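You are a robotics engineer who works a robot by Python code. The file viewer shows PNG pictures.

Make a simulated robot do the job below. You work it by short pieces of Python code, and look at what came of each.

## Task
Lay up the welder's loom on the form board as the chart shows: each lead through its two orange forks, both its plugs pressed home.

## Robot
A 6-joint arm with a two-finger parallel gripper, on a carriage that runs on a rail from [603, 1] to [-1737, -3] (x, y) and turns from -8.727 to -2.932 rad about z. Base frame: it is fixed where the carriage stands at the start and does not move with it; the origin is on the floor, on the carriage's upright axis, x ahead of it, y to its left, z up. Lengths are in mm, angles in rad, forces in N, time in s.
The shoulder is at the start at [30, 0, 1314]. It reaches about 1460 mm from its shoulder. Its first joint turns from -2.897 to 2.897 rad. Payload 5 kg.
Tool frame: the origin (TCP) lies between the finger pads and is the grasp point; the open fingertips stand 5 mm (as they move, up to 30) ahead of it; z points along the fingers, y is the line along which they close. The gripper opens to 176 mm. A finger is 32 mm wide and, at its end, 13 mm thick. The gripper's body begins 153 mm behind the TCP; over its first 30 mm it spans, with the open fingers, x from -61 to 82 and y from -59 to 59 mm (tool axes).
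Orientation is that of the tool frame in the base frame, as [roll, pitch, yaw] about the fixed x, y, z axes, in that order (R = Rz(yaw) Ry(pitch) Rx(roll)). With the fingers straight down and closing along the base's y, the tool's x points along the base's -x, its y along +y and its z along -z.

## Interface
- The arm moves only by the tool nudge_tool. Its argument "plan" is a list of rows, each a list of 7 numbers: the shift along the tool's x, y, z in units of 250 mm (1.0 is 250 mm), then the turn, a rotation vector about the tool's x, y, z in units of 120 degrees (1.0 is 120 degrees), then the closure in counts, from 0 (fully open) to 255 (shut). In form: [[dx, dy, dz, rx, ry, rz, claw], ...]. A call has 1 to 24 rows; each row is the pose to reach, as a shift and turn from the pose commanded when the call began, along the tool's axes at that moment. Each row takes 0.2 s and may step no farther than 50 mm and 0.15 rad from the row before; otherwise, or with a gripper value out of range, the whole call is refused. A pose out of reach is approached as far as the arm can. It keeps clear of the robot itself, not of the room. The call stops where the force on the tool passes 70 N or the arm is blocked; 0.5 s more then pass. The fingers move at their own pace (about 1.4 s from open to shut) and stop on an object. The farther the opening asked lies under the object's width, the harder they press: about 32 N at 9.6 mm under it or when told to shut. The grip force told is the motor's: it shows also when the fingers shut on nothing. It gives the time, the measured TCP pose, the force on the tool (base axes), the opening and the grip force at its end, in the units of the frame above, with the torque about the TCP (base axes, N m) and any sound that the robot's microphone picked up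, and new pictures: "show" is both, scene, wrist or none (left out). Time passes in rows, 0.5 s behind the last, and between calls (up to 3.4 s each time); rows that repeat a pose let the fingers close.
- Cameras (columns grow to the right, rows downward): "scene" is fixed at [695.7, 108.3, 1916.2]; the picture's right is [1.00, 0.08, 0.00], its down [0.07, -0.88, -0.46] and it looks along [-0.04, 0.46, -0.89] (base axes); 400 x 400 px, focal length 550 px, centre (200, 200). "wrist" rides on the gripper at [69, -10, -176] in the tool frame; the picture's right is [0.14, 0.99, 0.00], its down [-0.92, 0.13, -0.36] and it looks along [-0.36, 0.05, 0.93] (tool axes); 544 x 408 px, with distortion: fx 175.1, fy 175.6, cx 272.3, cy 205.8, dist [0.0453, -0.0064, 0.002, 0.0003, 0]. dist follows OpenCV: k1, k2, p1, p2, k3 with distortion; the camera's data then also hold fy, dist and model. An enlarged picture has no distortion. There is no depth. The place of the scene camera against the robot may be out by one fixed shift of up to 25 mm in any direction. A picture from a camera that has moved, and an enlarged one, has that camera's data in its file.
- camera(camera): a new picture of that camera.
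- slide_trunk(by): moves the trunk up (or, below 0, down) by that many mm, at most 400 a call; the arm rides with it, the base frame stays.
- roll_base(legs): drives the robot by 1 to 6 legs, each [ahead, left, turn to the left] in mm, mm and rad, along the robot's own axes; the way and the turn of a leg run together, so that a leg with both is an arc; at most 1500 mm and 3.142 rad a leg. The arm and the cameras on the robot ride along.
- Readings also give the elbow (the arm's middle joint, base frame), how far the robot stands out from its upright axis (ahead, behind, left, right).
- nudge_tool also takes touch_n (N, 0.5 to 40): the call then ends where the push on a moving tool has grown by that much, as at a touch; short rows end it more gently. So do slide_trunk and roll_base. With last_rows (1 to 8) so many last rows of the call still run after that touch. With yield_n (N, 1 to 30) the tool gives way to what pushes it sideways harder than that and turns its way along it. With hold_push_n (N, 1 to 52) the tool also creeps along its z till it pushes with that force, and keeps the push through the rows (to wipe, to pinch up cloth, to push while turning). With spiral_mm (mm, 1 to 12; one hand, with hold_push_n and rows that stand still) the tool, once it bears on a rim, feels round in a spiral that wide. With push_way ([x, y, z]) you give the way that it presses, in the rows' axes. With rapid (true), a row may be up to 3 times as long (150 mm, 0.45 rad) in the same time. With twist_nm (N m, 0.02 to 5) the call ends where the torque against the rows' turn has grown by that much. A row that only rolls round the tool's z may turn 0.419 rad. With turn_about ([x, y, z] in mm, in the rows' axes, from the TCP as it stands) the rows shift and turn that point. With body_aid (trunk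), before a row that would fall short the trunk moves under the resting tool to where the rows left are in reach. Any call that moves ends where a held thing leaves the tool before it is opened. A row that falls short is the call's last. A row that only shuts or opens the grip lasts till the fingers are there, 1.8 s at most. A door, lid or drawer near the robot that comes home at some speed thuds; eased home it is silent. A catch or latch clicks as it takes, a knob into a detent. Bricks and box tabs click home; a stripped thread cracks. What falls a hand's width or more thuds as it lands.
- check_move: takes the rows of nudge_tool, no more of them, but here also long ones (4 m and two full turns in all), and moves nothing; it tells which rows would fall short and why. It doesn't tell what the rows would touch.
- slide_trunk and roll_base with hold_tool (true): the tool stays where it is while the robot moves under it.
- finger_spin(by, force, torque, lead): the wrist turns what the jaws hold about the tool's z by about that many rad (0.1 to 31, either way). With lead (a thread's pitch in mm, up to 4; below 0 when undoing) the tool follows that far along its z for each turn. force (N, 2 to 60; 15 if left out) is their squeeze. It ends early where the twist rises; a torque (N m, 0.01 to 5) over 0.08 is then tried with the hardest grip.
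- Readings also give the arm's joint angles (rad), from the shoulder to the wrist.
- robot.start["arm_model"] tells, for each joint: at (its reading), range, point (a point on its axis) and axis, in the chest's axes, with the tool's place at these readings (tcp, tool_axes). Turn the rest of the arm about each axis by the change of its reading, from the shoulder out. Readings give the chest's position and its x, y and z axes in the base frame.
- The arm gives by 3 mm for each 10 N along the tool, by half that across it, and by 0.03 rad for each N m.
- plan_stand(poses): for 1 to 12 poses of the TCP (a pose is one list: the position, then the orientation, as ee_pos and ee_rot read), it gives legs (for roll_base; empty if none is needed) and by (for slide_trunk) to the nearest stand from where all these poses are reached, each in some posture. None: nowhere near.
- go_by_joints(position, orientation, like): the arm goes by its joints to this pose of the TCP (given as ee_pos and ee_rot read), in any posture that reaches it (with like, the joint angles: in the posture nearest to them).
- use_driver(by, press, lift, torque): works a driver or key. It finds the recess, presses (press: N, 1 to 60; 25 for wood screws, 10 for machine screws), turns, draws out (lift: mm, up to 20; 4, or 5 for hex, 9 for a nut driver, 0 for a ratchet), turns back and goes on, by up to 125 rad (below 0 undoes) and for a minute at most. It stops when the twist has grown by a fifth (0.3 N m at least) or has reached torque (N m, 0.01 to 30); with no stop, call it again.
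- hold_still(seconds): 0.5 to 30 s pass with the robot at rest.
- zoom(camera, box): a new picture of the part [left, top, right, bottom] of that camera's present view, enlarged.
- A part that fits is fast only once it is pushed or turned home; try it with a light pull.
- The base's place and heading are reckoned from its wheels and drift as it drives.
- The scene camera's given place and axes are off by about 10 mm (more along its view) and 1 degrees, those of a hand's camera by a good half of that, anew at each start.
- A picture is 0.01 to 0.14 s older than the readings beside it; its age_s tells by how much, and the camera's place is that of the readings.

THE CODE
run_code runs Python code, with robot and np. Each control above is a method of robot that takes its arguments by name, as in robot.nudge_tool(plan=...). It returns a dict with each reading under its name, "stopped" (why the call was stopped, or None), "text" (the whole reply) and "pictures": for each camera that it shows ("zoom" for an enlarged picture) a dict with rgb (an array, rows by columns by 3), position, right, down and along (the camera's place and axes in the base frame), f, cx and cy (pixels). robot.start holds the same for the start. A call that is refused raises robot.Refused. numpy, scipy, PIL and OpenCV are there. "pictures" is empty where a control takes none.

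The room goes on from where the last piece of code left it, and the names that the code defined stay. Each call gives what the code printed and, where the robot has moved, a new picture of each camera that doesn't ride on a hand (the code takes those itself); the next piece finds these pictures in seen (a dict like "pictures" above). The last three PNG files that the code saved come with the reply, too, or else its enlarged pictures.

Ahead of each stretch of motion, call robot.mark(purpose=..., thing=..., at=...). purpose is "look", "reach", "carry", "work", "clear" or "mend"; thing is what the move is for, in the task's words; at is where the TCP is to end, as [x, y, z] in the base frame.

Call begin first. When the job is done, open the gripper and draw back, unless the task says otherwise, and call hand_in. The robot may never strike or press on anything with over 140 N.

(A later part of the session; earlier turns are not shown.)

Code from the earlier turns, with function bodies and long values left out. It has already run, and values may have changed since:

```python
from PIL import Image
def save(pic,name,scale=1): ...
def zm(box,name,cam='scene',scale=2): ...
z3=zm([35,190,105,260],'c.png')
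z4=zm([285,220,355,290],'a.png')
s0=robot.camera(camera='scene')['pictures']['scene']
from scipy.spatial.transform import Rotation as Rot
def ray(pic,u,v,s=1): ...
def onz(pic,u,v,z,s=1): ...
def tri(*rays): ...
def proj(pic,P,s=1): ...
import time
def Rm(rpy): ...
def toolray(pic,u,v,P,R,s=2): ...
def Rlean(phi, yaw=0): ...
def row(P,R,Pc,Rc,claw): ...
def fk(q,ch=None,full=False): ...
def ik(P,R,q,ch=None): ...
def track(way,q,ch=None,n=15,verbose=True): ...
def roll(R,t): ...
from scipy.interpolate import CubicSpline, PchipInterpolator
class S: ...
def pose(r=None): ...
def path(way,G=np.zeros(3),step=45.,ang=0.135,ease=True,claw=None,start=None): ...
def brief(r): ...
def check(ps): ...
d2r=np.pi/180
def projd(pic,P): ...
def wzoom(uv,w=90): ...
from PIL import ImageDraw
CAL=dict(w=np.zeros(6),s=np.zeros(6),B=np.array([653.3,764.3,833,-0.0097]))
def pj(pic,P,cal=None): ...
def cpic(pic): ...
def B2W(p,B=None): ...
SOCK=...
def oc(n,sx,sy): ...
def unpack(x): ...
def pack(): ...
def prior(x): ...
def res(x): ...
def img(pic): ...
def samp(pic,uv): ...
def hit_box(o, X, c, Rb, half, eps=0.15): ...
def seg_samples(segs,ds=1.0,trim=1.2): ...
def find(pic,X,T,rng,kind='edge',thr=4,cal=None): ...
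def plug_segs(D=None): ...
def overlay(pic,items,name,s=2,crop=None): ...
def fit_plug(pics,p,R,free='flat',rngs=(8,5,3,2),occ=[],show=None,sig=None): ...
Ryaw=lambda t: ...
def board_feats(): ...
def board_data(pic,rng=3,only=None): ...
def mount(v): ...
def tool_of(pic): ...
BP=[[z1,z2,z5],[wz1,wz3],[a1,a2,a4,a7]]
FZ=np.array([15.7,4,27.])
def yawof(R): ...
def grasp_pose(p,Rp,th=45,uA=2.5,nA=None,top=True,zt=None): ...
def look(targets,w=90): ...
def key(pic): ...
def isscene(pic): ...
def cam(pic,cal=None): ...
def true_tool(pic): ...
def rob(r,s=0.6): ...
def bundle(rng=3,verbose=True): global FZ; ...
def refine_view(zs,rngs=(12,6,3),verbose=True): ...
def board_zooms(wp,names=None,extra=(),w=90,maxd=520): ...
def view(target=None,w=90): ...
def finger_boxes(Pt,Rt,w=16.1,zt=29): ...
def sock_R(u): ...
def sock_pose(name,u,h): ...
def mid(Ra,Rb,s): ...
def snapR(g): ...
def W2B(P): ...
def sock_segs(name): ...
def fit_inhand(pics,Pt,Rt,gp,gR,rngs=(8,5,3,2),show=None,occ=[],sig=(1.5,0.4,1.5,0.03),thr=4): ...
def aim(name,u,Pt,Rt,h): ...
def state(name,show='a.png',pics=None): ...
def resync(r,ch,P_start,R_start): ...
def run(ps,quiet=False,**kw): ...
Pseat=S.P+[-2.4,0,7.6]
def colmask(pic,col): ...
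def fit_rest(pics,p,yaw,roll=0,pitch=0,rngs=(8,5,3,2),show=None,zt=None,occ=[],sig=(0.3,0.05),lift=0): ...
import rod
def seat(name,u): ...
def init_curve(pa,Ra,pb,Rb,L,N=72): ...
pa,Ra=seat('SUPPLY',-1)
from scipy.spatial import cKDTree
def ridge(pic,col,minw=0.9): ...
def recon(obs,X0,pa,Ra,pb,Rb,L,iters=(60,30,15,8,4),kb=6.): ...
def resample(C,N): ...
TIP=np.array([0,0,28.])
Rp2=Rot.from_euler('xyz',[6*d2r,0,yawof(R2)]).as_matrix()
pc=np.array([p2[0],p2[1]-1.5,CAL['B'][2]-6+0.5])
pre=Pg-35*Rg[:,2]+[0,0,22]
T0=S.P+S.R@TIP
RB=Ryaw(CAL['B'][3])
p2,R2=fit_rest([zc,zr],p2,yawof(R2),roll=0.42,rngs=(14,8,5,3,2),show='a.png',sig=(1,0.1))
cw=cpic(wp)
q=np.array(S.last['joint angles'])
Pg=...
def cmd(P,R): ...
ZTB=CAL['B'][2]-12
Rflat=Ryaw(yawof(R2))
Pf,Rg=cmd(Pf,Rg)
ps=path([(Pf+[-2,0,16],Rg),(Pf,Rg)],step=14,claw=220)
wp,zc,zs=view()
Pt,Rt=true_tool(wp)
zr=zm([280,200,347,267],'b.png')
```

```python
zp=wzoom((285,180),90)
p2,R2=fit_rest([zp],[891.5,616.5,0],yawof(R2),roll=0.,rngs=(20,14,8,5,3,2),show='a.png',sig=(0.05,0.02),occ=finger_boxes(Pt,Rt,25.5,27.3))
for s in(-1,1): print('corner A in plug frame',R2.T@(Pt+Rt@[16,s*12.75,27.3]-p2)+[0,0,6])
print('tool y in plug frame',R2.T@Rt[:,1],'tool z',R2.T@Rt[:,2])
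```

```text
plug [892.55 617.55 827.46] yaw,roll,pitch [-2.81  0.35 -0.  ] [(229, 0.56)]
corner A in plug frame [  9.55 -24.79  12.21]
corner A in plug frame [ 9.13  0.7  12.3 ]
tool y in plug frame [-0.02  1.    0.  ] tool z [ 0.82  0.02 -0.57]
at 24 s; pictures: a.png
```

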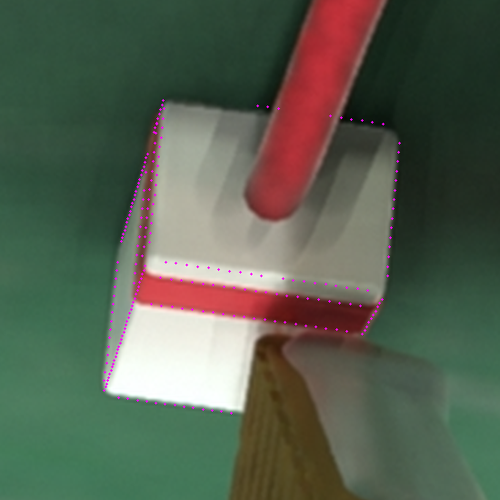

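```python
S.off=(np.array([0,0.6,1.7]),Rot.from_rotvec([0.002,-0.005,0]).as_matrix())
Rflat=Ryaw(yawof(R2))
Pg,Rg=cmd(*grasp_pose(p2+[0,-0.8,0],Rflat,55,uA=3,nA=7.5,top=False,zt=27.6)); print(Pg-S.P)
up=S.P[2]+3.5
ps=[(np.r_[S.P[:2]+[0,1],up],Rg,220),(np.r_[Pg[0],Pg[1]-2,up],Rg,220),(np.r_[Pg[:2],up-2],Rg,220),(Pg+[0,0,3],Rg,220),(Pg,Rg,220),(Pg,Rg,255),(Pg,Rg,255)]
robot.mark(purpose='reach',thing='right plug of the red lead',at=[float(x) for x in Pg])
r=run(ps)
wp,zc,zs=view(); Pt,Rt=true_tool(wp); zp=wzoom((270,195),90)
zr=zm([280,200,347,267],'b.png')
S.gp=Rt.T@(p2-Pt); S.gp[1]=0; S.gR=snapR(Rt.T@Rflat)
a_,g_=fit_inhand([zp,zr],Pt,Rt,S.gp,S.gR,show='a.png'); print('A in plug',g_.T@([16,0,27.7]-a_)+[0,0,6], 'theta',np.degrees(np.arctan2(g_[2,0],-g_[2,2])))
save(zp,'c.png',2)
```

```text
[-0.8  13.24 -7.64]
t 26.4 pos [885.9, 616.3, 853.1] rot [-3.139, 0.954, 3.094] F [1.0, 0.5, 0.6] M [-0.01, 0.02, -0.01] w 15.8 gf 31.5 q [-0.822, 1.274, 0.0, 1.464, -1.96, 0.742, 2.679] | stopped: None
    {'mean force': [-0.06, 0.29, -0.2], "joints allow a turn about the tool's z of": [0.349, -5.585]}
   off cmd [-0.72 -0.14  1.4 ] [ 0.05  0.06 -0.04]
view: n 9 med 0.13 inl 0.89 dv [-0.19  0.21  0.23  0.55 -1.41  0.74]
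true-cmd [0.03 0.54 0.02] [ 3.18  2.74 -1.12] true-read [ 0.75  0.68 -1.38]
in hand: change [ 0.07 -0.11 -1.24] 1.16 deg [(85, np.float64(0.44)), (24, np.float64(0.12))]
A in plug [8.59 0.11 0.67] theta 55.710081672291466
at 26 s; pictures: scene, b.png, a.png, c.png
```

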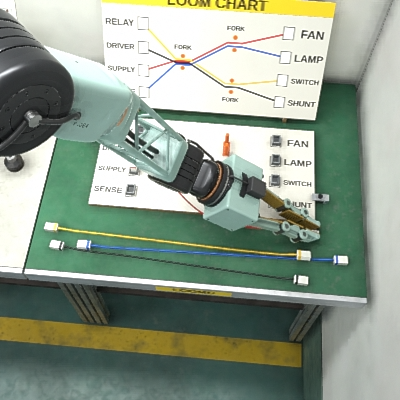

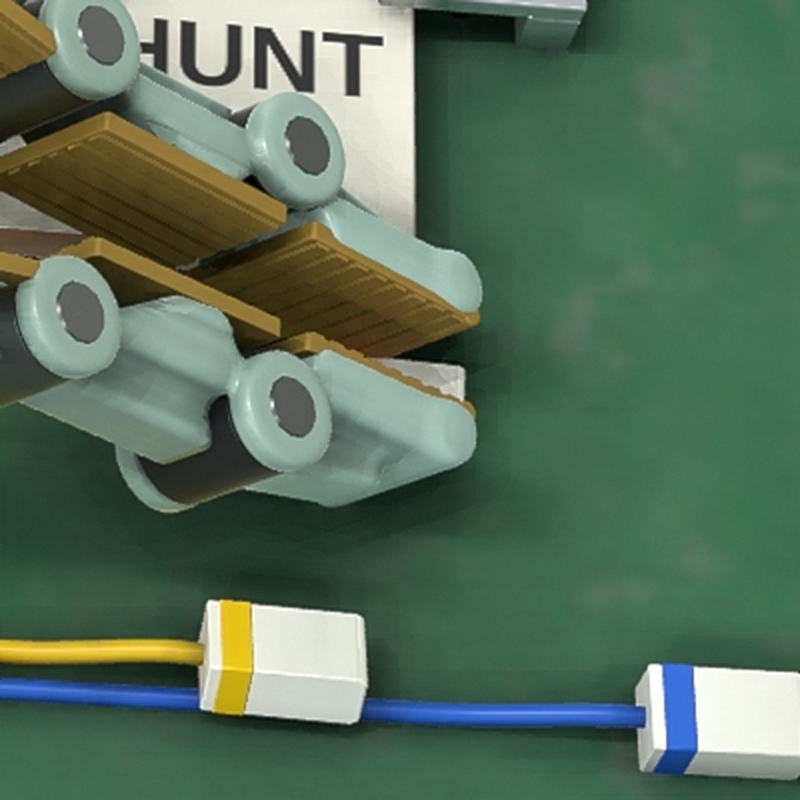

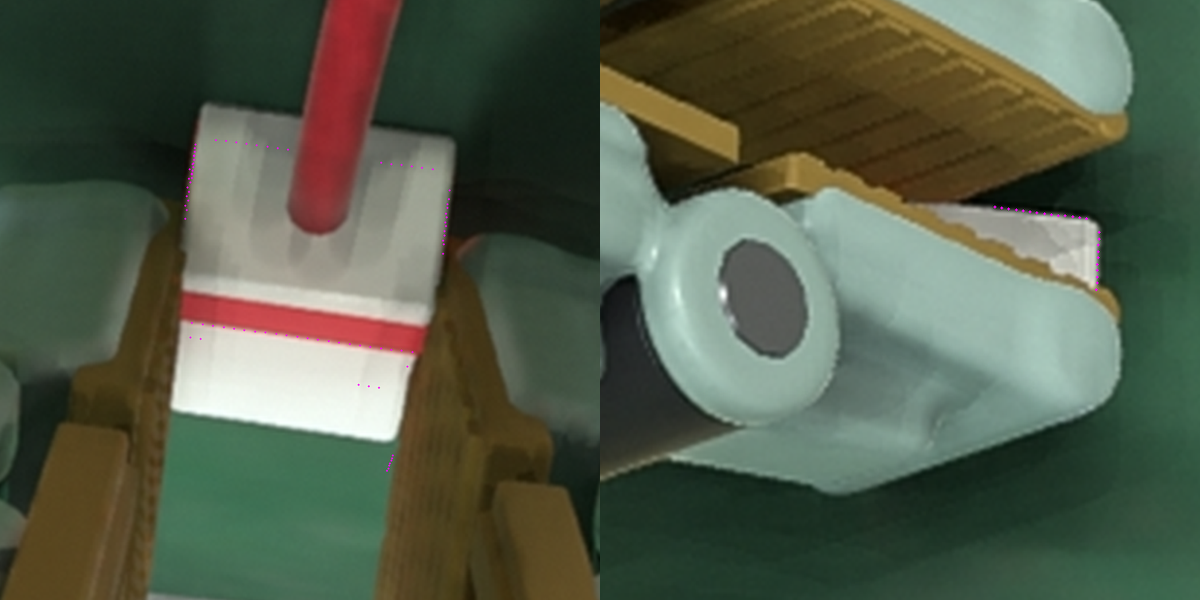

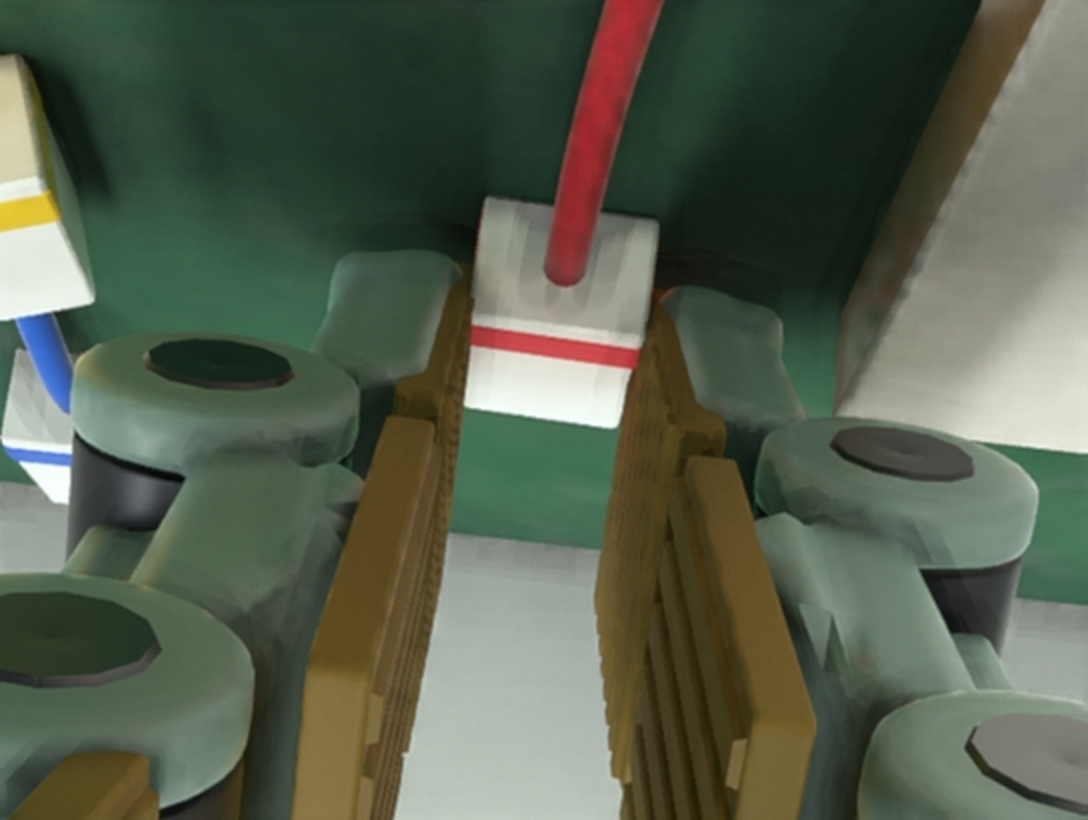

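```python
def nominal_grasp(th,uA,nA,top,zt=27.7):
    P,R=grasp_pose(np.zeros(3),np.eye(3),th,uA,nA,top,zt); return -R.T@P,R.T
S.gp,S.gR=nominal_grasp(55,4,7.5,False)
a_,g_=fit_inhand([zp],Pt,Rt,S.gp,S.gR,rngs=(14,8,5,3,2),show='a.png',sig=(1.5,0.4,1.0,0.01)); print('A in plug',g_.T@([16,0,27.7]-a_)+[0,0,6], 'theta',np.degrees(np.arctan2(g_[2,0],-g_[2,2])))
S.gp,S.gR=a_,g_
ZP=CAL['B'][2]-6
ends=dict(red=[onz(cpic(z3),570,184,ZP,2),onz(cpic(z4),256,145,ZP,2)],yellow=[onz(cpic(z3),262,435,ZP,2),onz(cpic(z4),138,397,ZP+2,2)],blue=[onz(cpic(z3),636,633,ZP,2),onz(cpic(z4),560,458,ZP,2)],black=[onz(cpic(z3),326,646,ZP,2),onz(cpic(z4),106,679,ZP,2)])
for k,(a,b) in ends.items(): print(k,W2B(a),W2B(b),np.linalg.norm(a-b))
def plugR(yaw,pitch=0,roll=0):
    "plug attitude in the board frame: pitch>0 turns the nose down"
    return Rot.from_euler('xyz',[roll*d2r,pitch*d2r,yaw*d2r]).as_matrix()
def WP(pB,RpB): return B2W(pB),RB@RpB@S.gR.T
def polar(anchor,ang,rad,z): return np.array([anchor[0]+rad*np.cos(ang*d2r),anchor[1]+rad*np.sin(ang*d2r),z])
an=SOCK['SUPPLY']
way=[WP([231,-146,35],plugR(-3)),WP(polar(an,-8,430,115),plugR(0)),WP(polar(an,8,450,135),plugR(10)),WP(polar(an,19,458,125),plugR(19))]
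ps=path(way,G=S.gp,step=35); print(len(ps),check(ps))
q=np.array(S.last['joint angles'])
for P,R,c in ps:
    q,e=ik(P,R,q); print(W2B(P+R@S.gp).round(),q)
```

```text
in hand: change [-0.1  -0.05 -0.38] -0.06 deg [(155, np.float64(0.48))]
A in plug [7.75 0.05 3.69] theta 54.94136870197868
red [-257.82 -124.61   -6.  ] [ 234.24 -144.76   -6.  ] 492.47015103000604
yellow [-306.07 -182.92   -6.  ] [ 211.93 -199.21   -4.  ] 518.2599301685017
blue [-227.94 -216.79   -6.  ] [ 290.15 -203.47   -6.  ] 518.2562858355956
black [-285.1  -224.63   -6.  ] [ 206.79 -254.18   -6.  ] 492.77115013657016
12 every row is in reach
[ 231. -148.   10.] [-0.82  1.25  0.    1.48 -1.95  0.74  2.67]
[ 232. -145.   43.] [-0.82  1.21  0.    1.5  -1.93  0.73  2.64]
[ 241. -132.   72.] [-0.82  1.18  0.    1.48 -1.9   0.71  2.58]
[ 253. -113.   96.] [-0.83  1.16  0.    1.44 -1.85  0.69  2.5 ]
[265. -88. 114.] [-0.83  1.16  0.    1.38 -1.79  0.67  2.4 ]
[274. -57. 124.] [-0.84  1.17  0.    1.32 -1.77  0.63  2.34]
[280. -25. 130.] [-0.84  1.19  0.    1.26 -1.74  0.6   2.26]
[284.   8. 134.] [-0.85  1.21  0.    1.19 -1.7   0.57  2.18]
[286.  42. 135.] [-0.87  1.23  0.    1.12 -1.66  0.54  2.11]
[283.  75. 133.] [-0.88  1.25  0.    1.07 -1.64  0.5   2.05]
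[277. 108. 128.] [-0.89  1.28  0.    1.02 -1.62  0.47  1.99]
[273. 122. 125.] [-0.89  1.29  0.    0.99 -1.61  0.45  1.96]
at 26 s; pictures: scene, a.png
```

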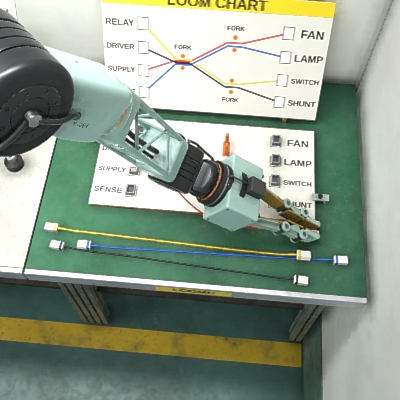

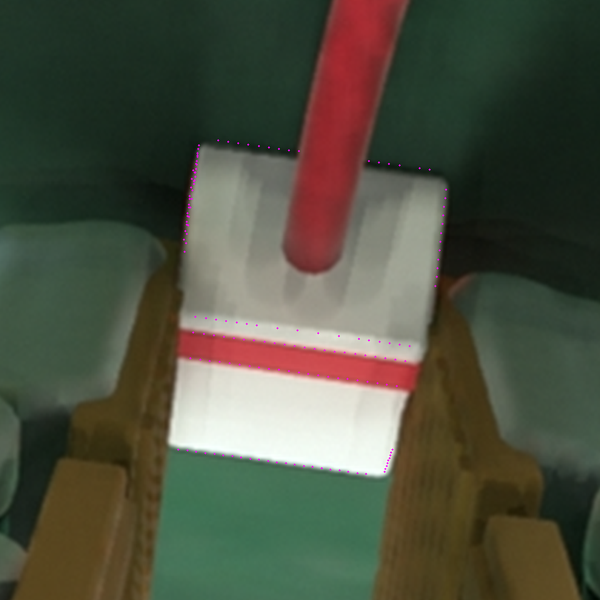

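```python
LEN=dict(red=493,black=493,yellow=519,blue=519)
way=[WP([231,-146,35],plugR(-3)),WP(polar(an,-8,428,115),plugR(0)),WP(polar(an,8,445,135),plugR(10)),WP(polar(an,19,449,125),plugR(19))]
ps=path(way,G=S.gp,step=35)
robot.mark(purpose='carry',thing='red lead over the centre and upper forks',at=[float(x) for x in ps[-1][0]])
r=run(ps)
wp=robot.camera(camera='wrist')['pictures']['wrist']; save(wp,'w.png',2)
sall=zm([110,60,350,300],'a.png',scale=3)
```

```text
t 29.3 pos [921.5, 883.6, 987.2] rot [-3.14, 0.958, -2.809] F [-0.1, -0.5, 0.2] M [0.05, -0.06, -0.06] w 15.8 gf 31.6 q [-0.897, 1.278, 0.0, 1.025, -1.648, 0.456, 2.005] | stopped: None
    {"joints allow a turn about the tool's z of": [1.047, -5.061]}
   off cmd [0.92 2.27 2.09] [-0.07  0.03 -0.1 ]
at 29 s; pictures: scene, w.png, a.png
```

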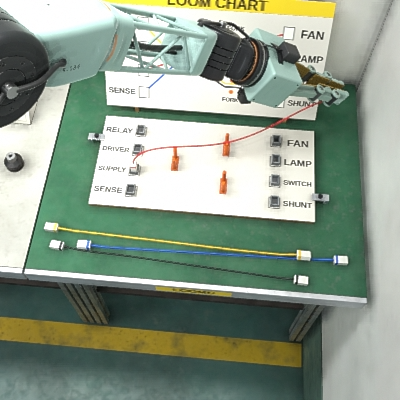

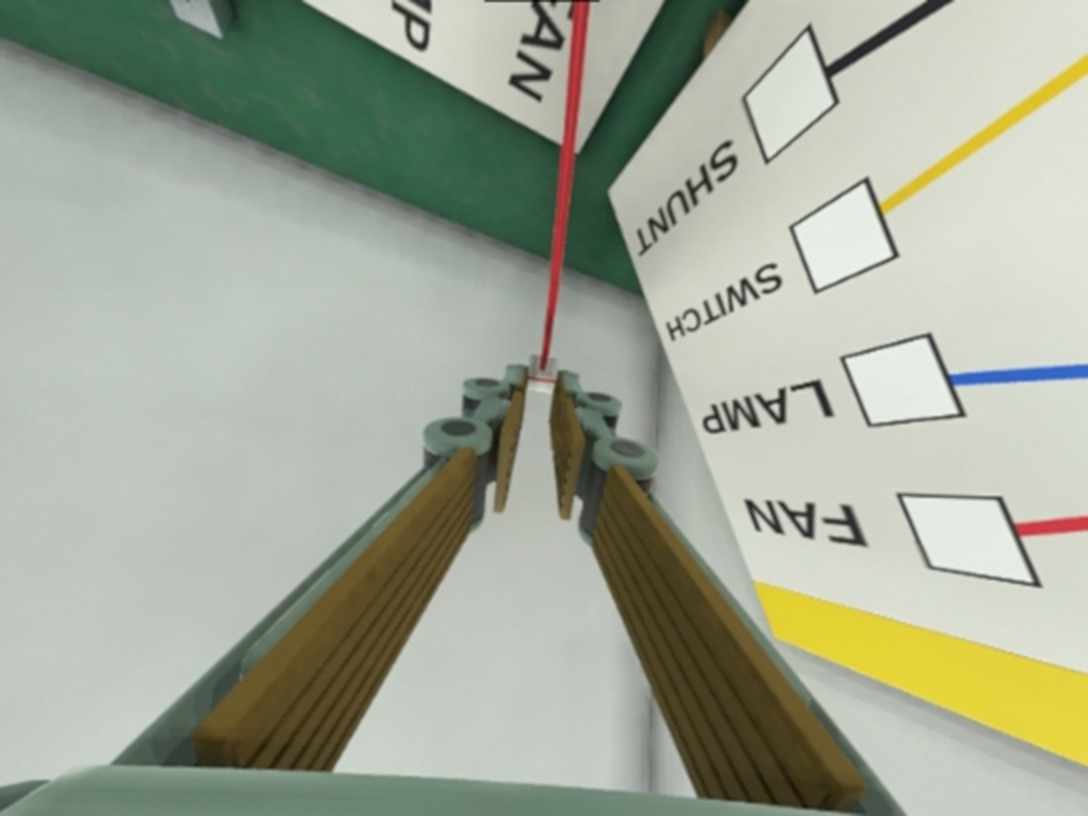

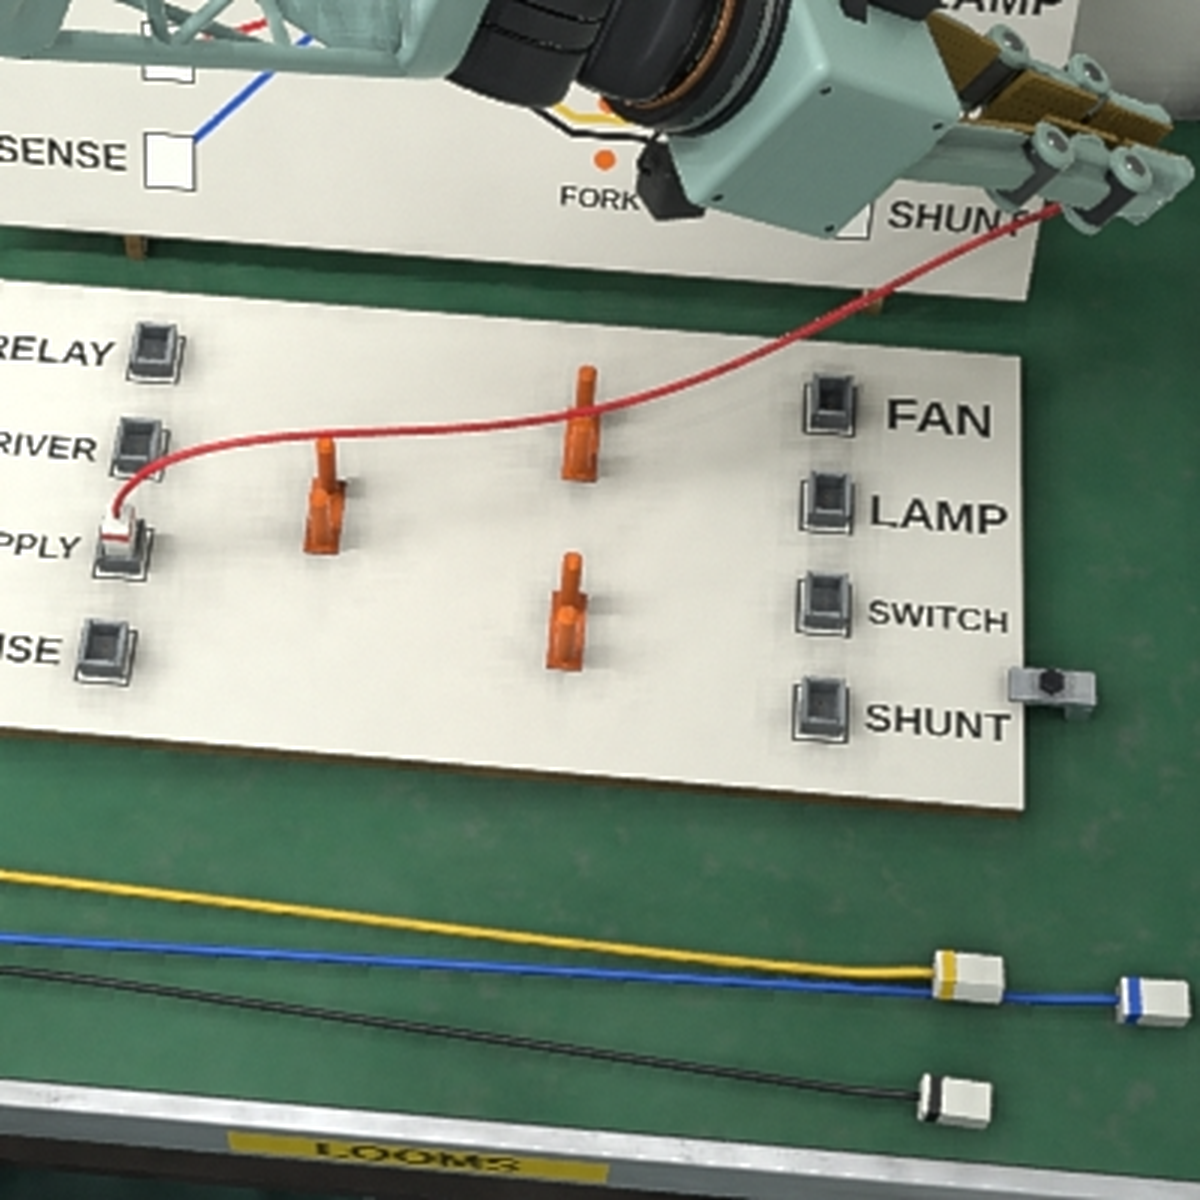

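```python
def held():
    P=S.P+[0,0,1.0]; return W2B(P+S.R@S.gp),RB.T@S.R@S.gR
pb,Rb=held(); print(pb)
pts=ridge(sall,'red',0.4); pts=pts[(pts[:,1]>65)&(pts[:,1]<170)]
def imgerr(pic,pts,X,gate=12):
    uv=pj(pic,B2W(resample(X,600))); d=cKDTree(uv).query(pts)[0]; return np.minimum(d,gate).mean()
items=[]
for Lg,col in((40,(0,0,255)),(55,(0,160,0)),(70,(0,0,0)),(90,(255,0,255)),(110,(255,140,0))):
    rd=rod.Rod(init_curve(pa,Ra,pb,Rb,493),493,Lg,mu=0.)
    for k in range(25): rd.step(pa,Ra,pb,Rb)
    print(Lg,round(imgerr(sall,pts,rd.X),2),rod.crossings(rd.X),rd.force.round().tolist()); items.append((pj(sall,B2W(resample(rd.X,150))),col))
overlay(sall,items,'a.png',4,crop=(100,200,1600,900))
nrm=np.cross(pb-pa,[0,0,1]); nrm/=np.linalg.norm(nrm); cs=cpic(sall); out=[]
for u,v in pts[np.argsort(pts[:,0])][::12]:
    o,d=ray(cs,u,v); o=W2B(o); d=RB.T@d; p=o+d*((pa-o)@nrm)/(d@nrm); out.append((np.hypot(*(p-pa)[:2]),p[2]))
print(np.array(out).round().tolist())
```

```text
[264.54 119.18 126.  ]
40 11.21 {'c': [(3.8, 11.3)], 'u': [(-6.5, 2.4)], 'l': [(93.5, 2.4)]} [[-211.0, -73.0, 169.0], [211.0, 73.0, 278.0]]
55 10.0 {'c': [(3.6, 22.2)], 'u': [(-6.6, 6.4)], 'l': [(93.4, 6.4)]} [[-235.0, -81.0, 204.0], [236.0, 81.0, 295.0]]
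70 7.95 {'c': [(3.2, 37.2)], 'u': [(-6.9, 15.3)], 'l': [(93.1, 15.3)]} [[-197.0, -68.0, 222.0], [197.0, 68.0, 278.0]]
90 2.87 {'c': [(2.6, 58.3)], 'u': [(-7.1, 30.9)], 'l': [(92.9, 30.9)]} [[-115.0, -41.0, 252.0], [116.0, 39.0, 248.0]]
110 3.14 {'c': [(-0.2, 82.8)], 'u': [(-10.9, 56.6)], 'l': [(89.1, 56.6)]} [[13.0, 3.0, 289.0], [-13.0, -3.0, 211.0]]
[[0.0, 38.0], [15.0, 62.0], [33.0, 68.0], [48.0, 69.0], [69.0, 69.0], [92.0, 63.0], [110.0, 59.0], [125.0, 56.0], [143.0, 49.0], [164.0, 44.0], [186.0, 41.0], [212.0, 39.0], [234.0, 39.0], [250.0, 41.0], [262.0, 43.0], [279.0, 50.0], [295.0, 56.0], [318.0, 67.0], [335.0, 77.0], [352.0, 85.0], [370.0, 97.0], [384.0, 106.0], [400.0, 113.0]]
at 29 s; pictures: a.png
```

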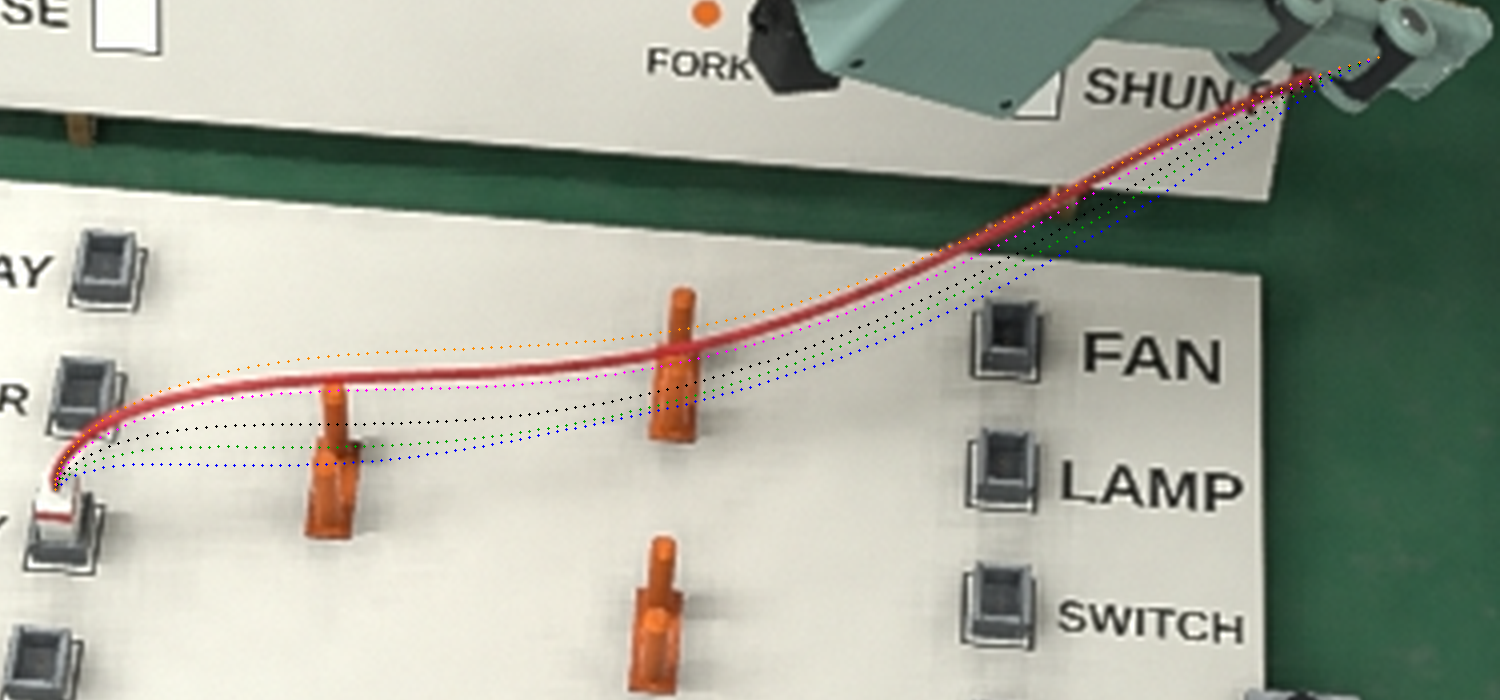

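```python
from scipy.interpolate import splprep,splev
def through(pts,L,bulge,N=72):
    from scipy.optimize import brentq
    def cv(k):
        P=np.array(pts,float)+k*np.array(bulge,float); d=np.r_[0,np.cumsum(np.linalg.norm(np.diff(P,axis=0),axis=1))]
        C=CubicSpline(d,P,bc_type=((1,[0,0,1.]),(1,[0,0,-1.])))(np.linspace(0,d[-1],500)); C[:,2]=np.maximum(C[:,2],2); return C
    ln=lambda C:np.linalg.norm(np.diff(C,axis=0),axis=1).sum()
    return resample(cv(brentq(lambda k:ln(cv(k))-L,-0.3,4)),N)
def draw(Xs,name,cols=None):
    im=Image.new('RGB',(1100,1000),'white'); d=ImageDraw.Draw(im); T=lambda x,y:(550+2*x,330-2*y); Sd=lambda x,z:(550+2*x,950-2*z)
    d.rectangle([*T(-250,120),*T(250,-120)],outline='gray'); d.line([Sd(-250,0),Sd(250,0)],fill='gray')
    for x,y in SOCK.values(): d.rectangle([*T(x-9,y+11),*T(x+9,y-11)],outline='black'); d.rectangle([*Sd(x-9,12.5),*Sd(x+9,0)],outline='black')
    for x,y,_ in rod.PA: d.ellipse([*T(x-4.5,y+4.5),*T(x+4.5,y-4.5)],fill='orange'); d.rectangle([*Sd(x-4.5,42),*Sd(x+4.5,0)],fill='orange')
    cols=cols or ['red','blue','green','black','magenta','cyan','brown','gray','olive','purple']*5
    for X,c in zip(Xs,cols): d.line([T(x,y) for x,y,z in X],fill=c,width=3); d.line([Sd(x,z) for x,y,z in X],fill=c,width=3)
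    im.save(name)
pe,Re=seat('FAN',1); res_=[]
t0=time.time()
for mu in (0.3,1.0):
  for nm,b1_,b2_,b3_ in [('up/up',(0,0,30),(0,0,0),(0,0,30)),('front/front',(0,-30,0),(0,0,0),(0,-30,0)),('back/front',(0,30,0),(0,0,0),(0,-30,0)),('tight/mid',(0,0,0),(-10,30,0),(0,0,0)),('tight/right',(0,0,0),(0,0,0),(0,-40,0))]:
    P=[pa,(-135,-20,55),(-70,0,12),(-12,25,3),(45,50,8),(130,73,55),pe]; Bg=[(0,0,0),b1_,(0,0,0),b2_,(0,0,0),b3_,(0,0,0)]
    rd=rod.Rod(through(P,493,Bg),493,96,mu=mu)
    for k in range(60): rd.step(pa,Ra,pe,Re,iters=15)
    print(mu,nm,rod.crossings(rd.X),'zmax %.0f'%rd.X[:,2].max(),round(time.time()-t0)); res_.append(rd.X.copy())
draw(res_,'a.png')
```

```text
0.3 up/up {'c': [(-80.8, 50.5)], 'u': [(-5.7, 37.2)], 'l': [(94.3, 37.2)]} zmax 74 0
0.3 front/front {'c': [(121.9, 37.2)], 'u': [(99.9, 52.3)], 'l': [(199.9, 52.3)]} zmax 75 1
0.3 back/front {'c': [(72.5, 29.9)], 'u': [(-7.4, 7.8)], 'l': [(92.6, 7.8)]} zmax 73 2
0.3 tight/mid {'c': [(121.9, 37.2)], 'u': [(99.9, 52.3)], 'l': [(199.9, 52.3)]} zmax 75 2
0.3 tight/right {'c': [(30.0, 40.4)], 'u': [(-7.9, 12.4)], 'l': [(92.1, 12.4)]} zmax 99 3
1.0 up/up {'c': [(-41.8, 62.3)], 'u': [(3.6, 16.1)], 'l': [(103.6, 16.1)]} zmax 88 4
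1.0 front/front {'c': [(-2.9, 14.6)], 'u': [(43.9, 50.9)], 'l': [(143.9, 50.9)]} zmax 82 4
1.0 back/front {'c': [(8.2, 15.2)], 'u': [(-8.4, 8.0)], 'l': [(91.6, 8.0)]} zmax 79 5
1.0 tight/mid {'c': [(-1.6, 26.6)], 'u': [(6.8, 23.1)], 'l': [(106.8, 23.1)]} zmax 68 5
1.0 tight/right {'c': [(18.3, 42.1)], 'u': [(-8.2, 5.9)], 'l': [(91.8, 5.9)]} zmax 96 6
at 29 s; pictures: a.png
```

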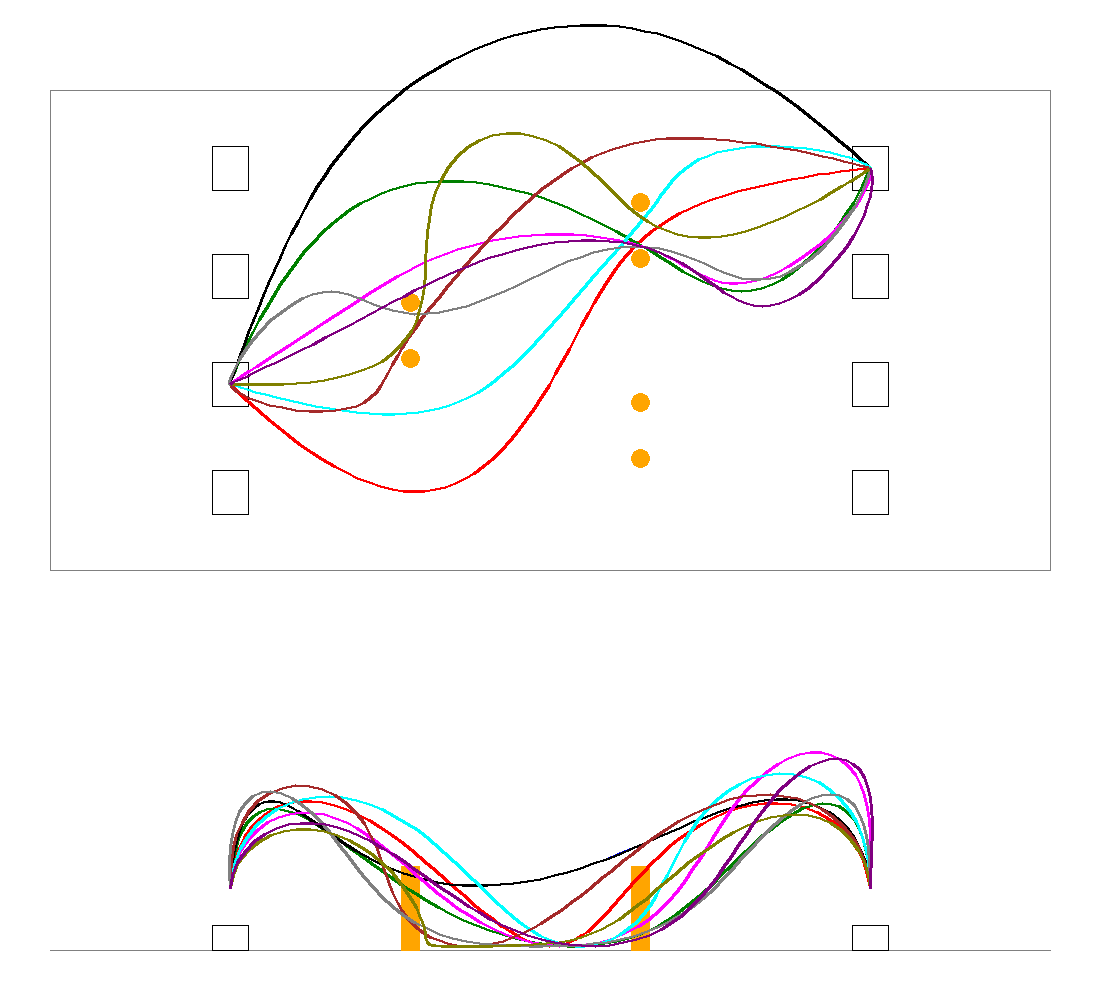

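```python
def profile(pic,col,pa,pb,vr=(0,400),every=12):
    pts=ridge(pic,col,0.4); pts=pts[(pts[:,1]>vr[0])&(pts[:,1]<vr[1])]
    nrm=np.cross(pb-pa,[0,0,1]); nrm/=np.linalg.norm(nrm); cs=cpic(pic); out=[]
    for u,v in pts:
        o,d=ray(cs,u,v); o=W2B(o); d=RB.T@d; p=o+d*((pa-o)@nrm)/(d@nrm); out.append((np.hypot(*(p-pa)[:2]),p[2]))
    out=np.array(out); return np.array([np.median(out[abs(out[:,0]-s)<6,1]) if (abs(out[:,0]-s)<6).any() else np.nan for s in range(20,420,30)]).round(1)
zu0=zm([195,110,262,177],'b.png')
print(profile(sall,'red',pa,pb,(65,170)))
r=robot.hold_still(seconds=4); print(r['time_s'],r['force'])
s2=zm([110,60,350,300],'a.png',scale=3); print(profile(s2,'red',pa,pb,(65,170)))
zu=zm([195,110,262,177],'c.png')
```

```text
[ 63.8  69.9  66.9  58.7  50.5  43.   37.8  38.2  43.4  52.9  67.7  85.3 103.  117.4]
33.5 [0.2, -0.3, 0.2]
[ 64.1  70.6  67.4  60.3  50.5  43.7  39.5  39.2  44.6  53.9  68.7  85.3 103.  117.4]
at 33 s; pictures: scene, b.png, a.png, c.png
```

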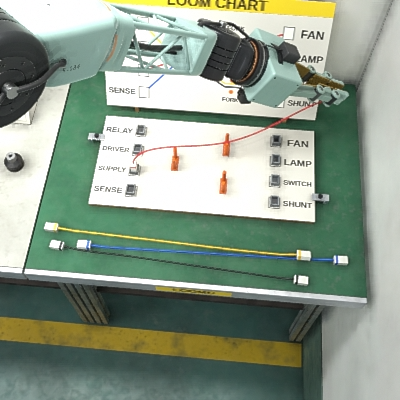

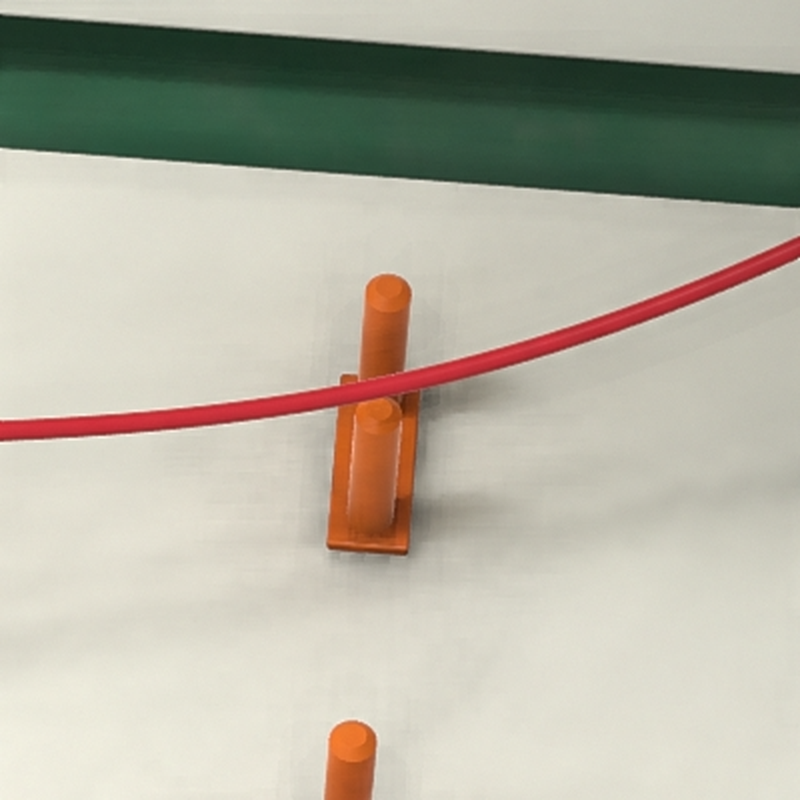

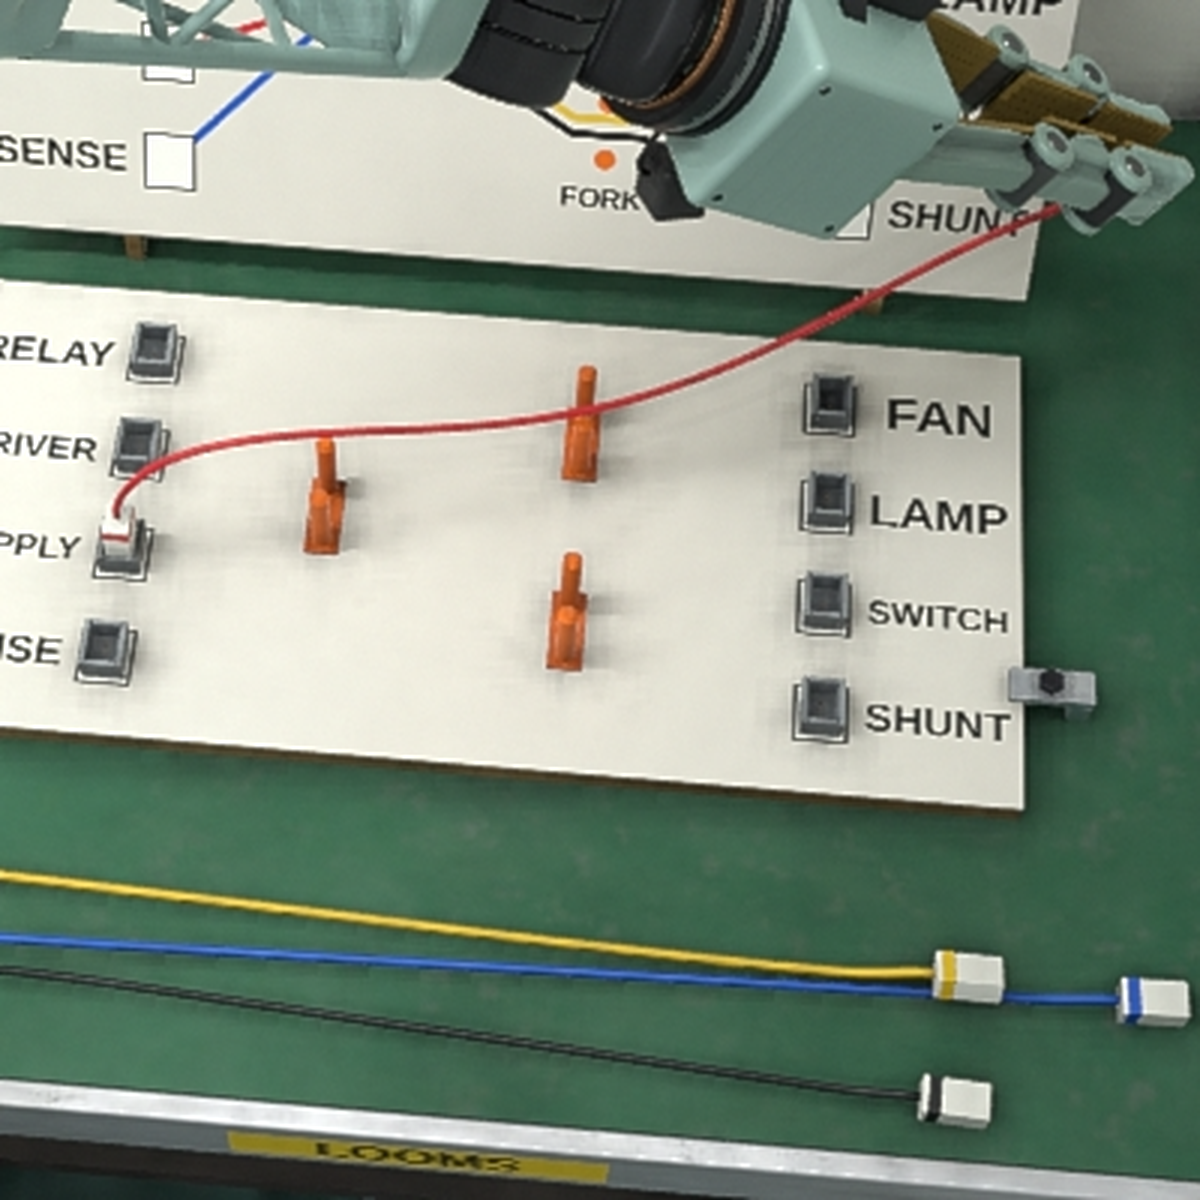

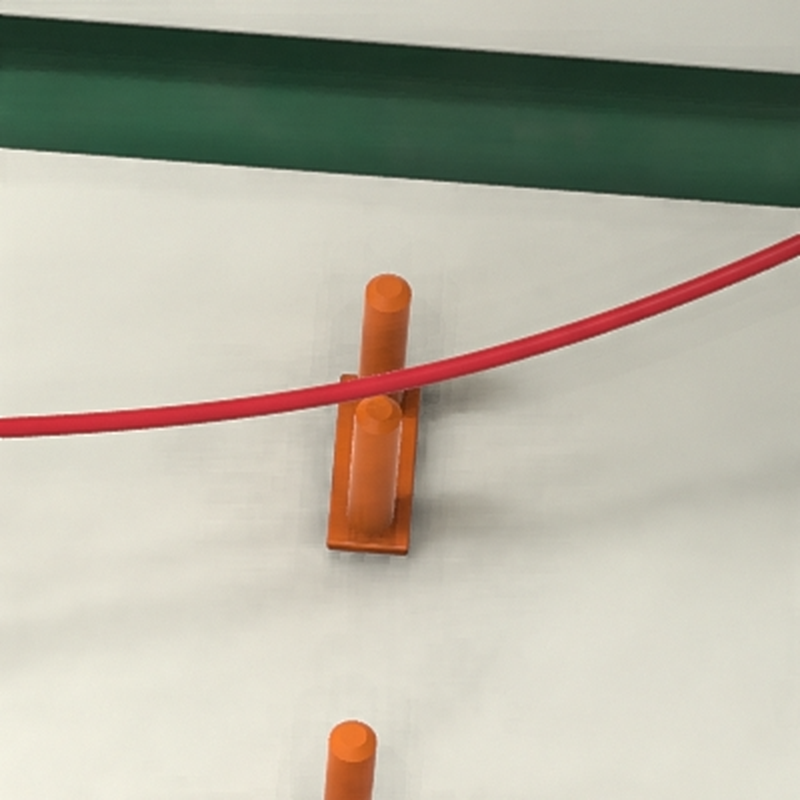

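```python
cw=cpic(wp); print('chart corner',tri(ray(cw,609,191,2),ray(cpic(s0),946,360,3)),'top',tri(ray(cw,776,637,2),ray(cpic(s0),1007,9,3)))
S.off=(np.array([0,0.6,1.5]),np.eye(3))
ps=path([WP(polar(an,19,462,70),plugR(20)),WP(polar(an,19,472,14),plugR(20))],G=S.gp,step=25)
robot.mark(purpose='work',thing='lay the red lead into the centre and upper forks',at=[float(x) for x in ps[-1][0]])
r=run(ps); pb,Rb=held()
s2=zm([110,60,350,300],'a.png',scale=3); print(profile(s2,'red',pa,pb,(95,172)))
rd=rod.Rod(init_curve(pa,Ra,pb,Rb,493),493,96,mu=0.)
for k in range(25): rd.step(pa,Ra,pb,Rb)
print(np.interp(np.arange(20,420,30),np.linalg.norm((rd.X-pa)[:,:2],axis=1),rd.X[:,2]).round(1))
```

```text
chart corner (array([911.68, 907.  , 846.39]), [0.5, 0.5]) top (array([ 909.52, 1033.23, 1087.46]), [0.4, 0.4])
t 35.1 pos [941.5, 889.4, 875.0] rot [-3.132, 0.961, -2.787] F [-0.6, 0.2, -0.1] M [0.01, 0.0, 0.02] w 15.8 gf 31.4 q [-0.883, 1.454, 0.0, 0.845, -1.669, 0.435, 2.0] | stopped: None
    {"joints allow a turn about the tool's z of": [1.047, -5.061]}
   off cmd [-0.85  0.65  0.89] [-0.25 -0.22 -0.21]
[57.  60.1 58.4 53.5 48.8 43.3 38.1 32.8 27.7 23.6 19.2  nan 13.4 12.2]
[54.3 59.1 53.9 44.7 34.3 24.6 16.3  9.9  5.4  2.8  2.   2.9  5.2  8.7]
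at 35 s; pictures: scene, a.png
```

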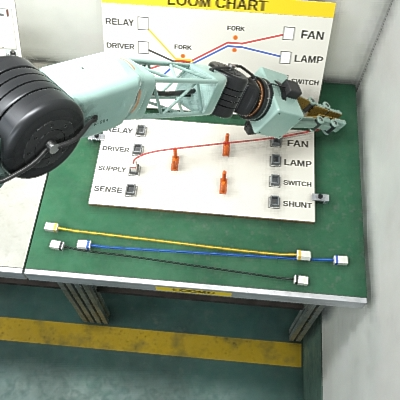

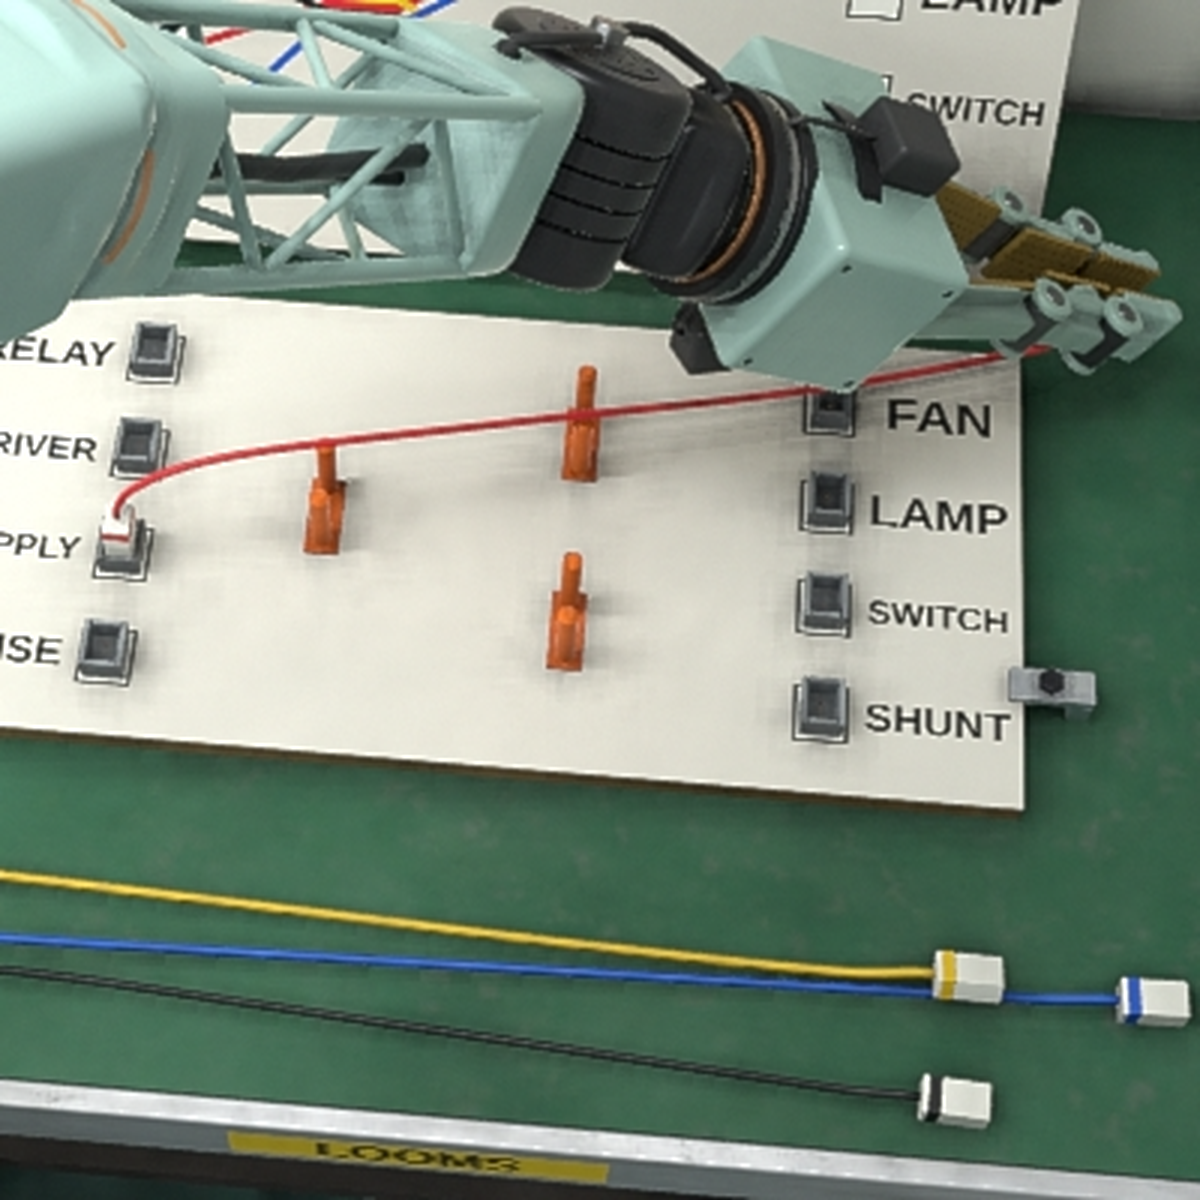

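```python
zl=zm([120,125,187,192],'b.png',scale=3)
pbT,RbT=pb,Rb
pbH,RbH=np.array([264.54,119.18,126.5]),plugR(19)
ptsT=ridge(s2,'red',0.4); ptsT=ptsT[(ptsT[:,1]>110)&(ptsT[:,1]<170)]; ptsH=pts.copy(); sT,sH=s2,sall
def solve(pa,Ra,pb,Rb,L,Lg,d,X0=None,n=20,mu=0.,gj=0.7):
    A=pa-d*Ra[:,0];Bb=pb-d*Rb[:,0]
    rd=rod.Rod(init_curve(A,Ra,Bb,Rb,L-2*d) if X0 is None else X0,L-2*d,Lg,mu=mu,gj=gj)
    for k in range(n): rd.step(A,Ra,Bb,Rb)
    return rd,np.vstack([pa,rd.X,pb])
for d in (0,8,16,24):
  for L in (489,493,497):
    row_=[]
    for Lg in (50,65,80,95):
        try:
            e1=imgerr(sT,ptsT,solve(pa,Ra,pbT,RbT,L,Lg,d,n=8)[1]); e2=imgerr(sH,ptsH,solve(pa,Ra,pbH,RbH,L,Lg,d,n=8)[1]); row_.append((round(e1,1),round(e2,1)))
        except Exception as ex: row_.append(None)
    print(d,L,[tuple(map(float,x)) if x else None for x in row_])
```

```text
0 489 [(9.1, 9.7), (8.4, 7.8), (7.5, 4.3), (5.0, 0.7)]
0 493 [(9.0, 10.4), (8.3, 8.7), (7.3, 5.5), (5.8, 1.3)]
0 497 [(7.9, 10.9), (8.1, 9.5), (7.0, 6.6), (5.4, 2.4)]
8 489 [(8.7, 6.4), (7.2, 3.3), (3.9, 1.3), (2.0, 4.6)]
8 493 [(8.6, 7.5), (7.8, 4.6), (5.3, 1.1), (2.2, 3.2)]
8 497 [(8.6, 8.4), (7.8, 5.8), (6.4, 2.3), (3.2, 1.8)]
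16 489 [None, None, None, None]
16 493 [(6.9, 3.4), (3.6, 1.9), (2.0, 3.8), (1.6, 8.1)]
16 497 [(8.1, 4.7), (5.2, 1.7), (2.3, 2.4), (1.1, 6.7)]
24 489 [None, None, None, None]
24 493 [None, None, None, None]
24 497 [None, None, None, None]
at 35 s; pictures: b.png
```

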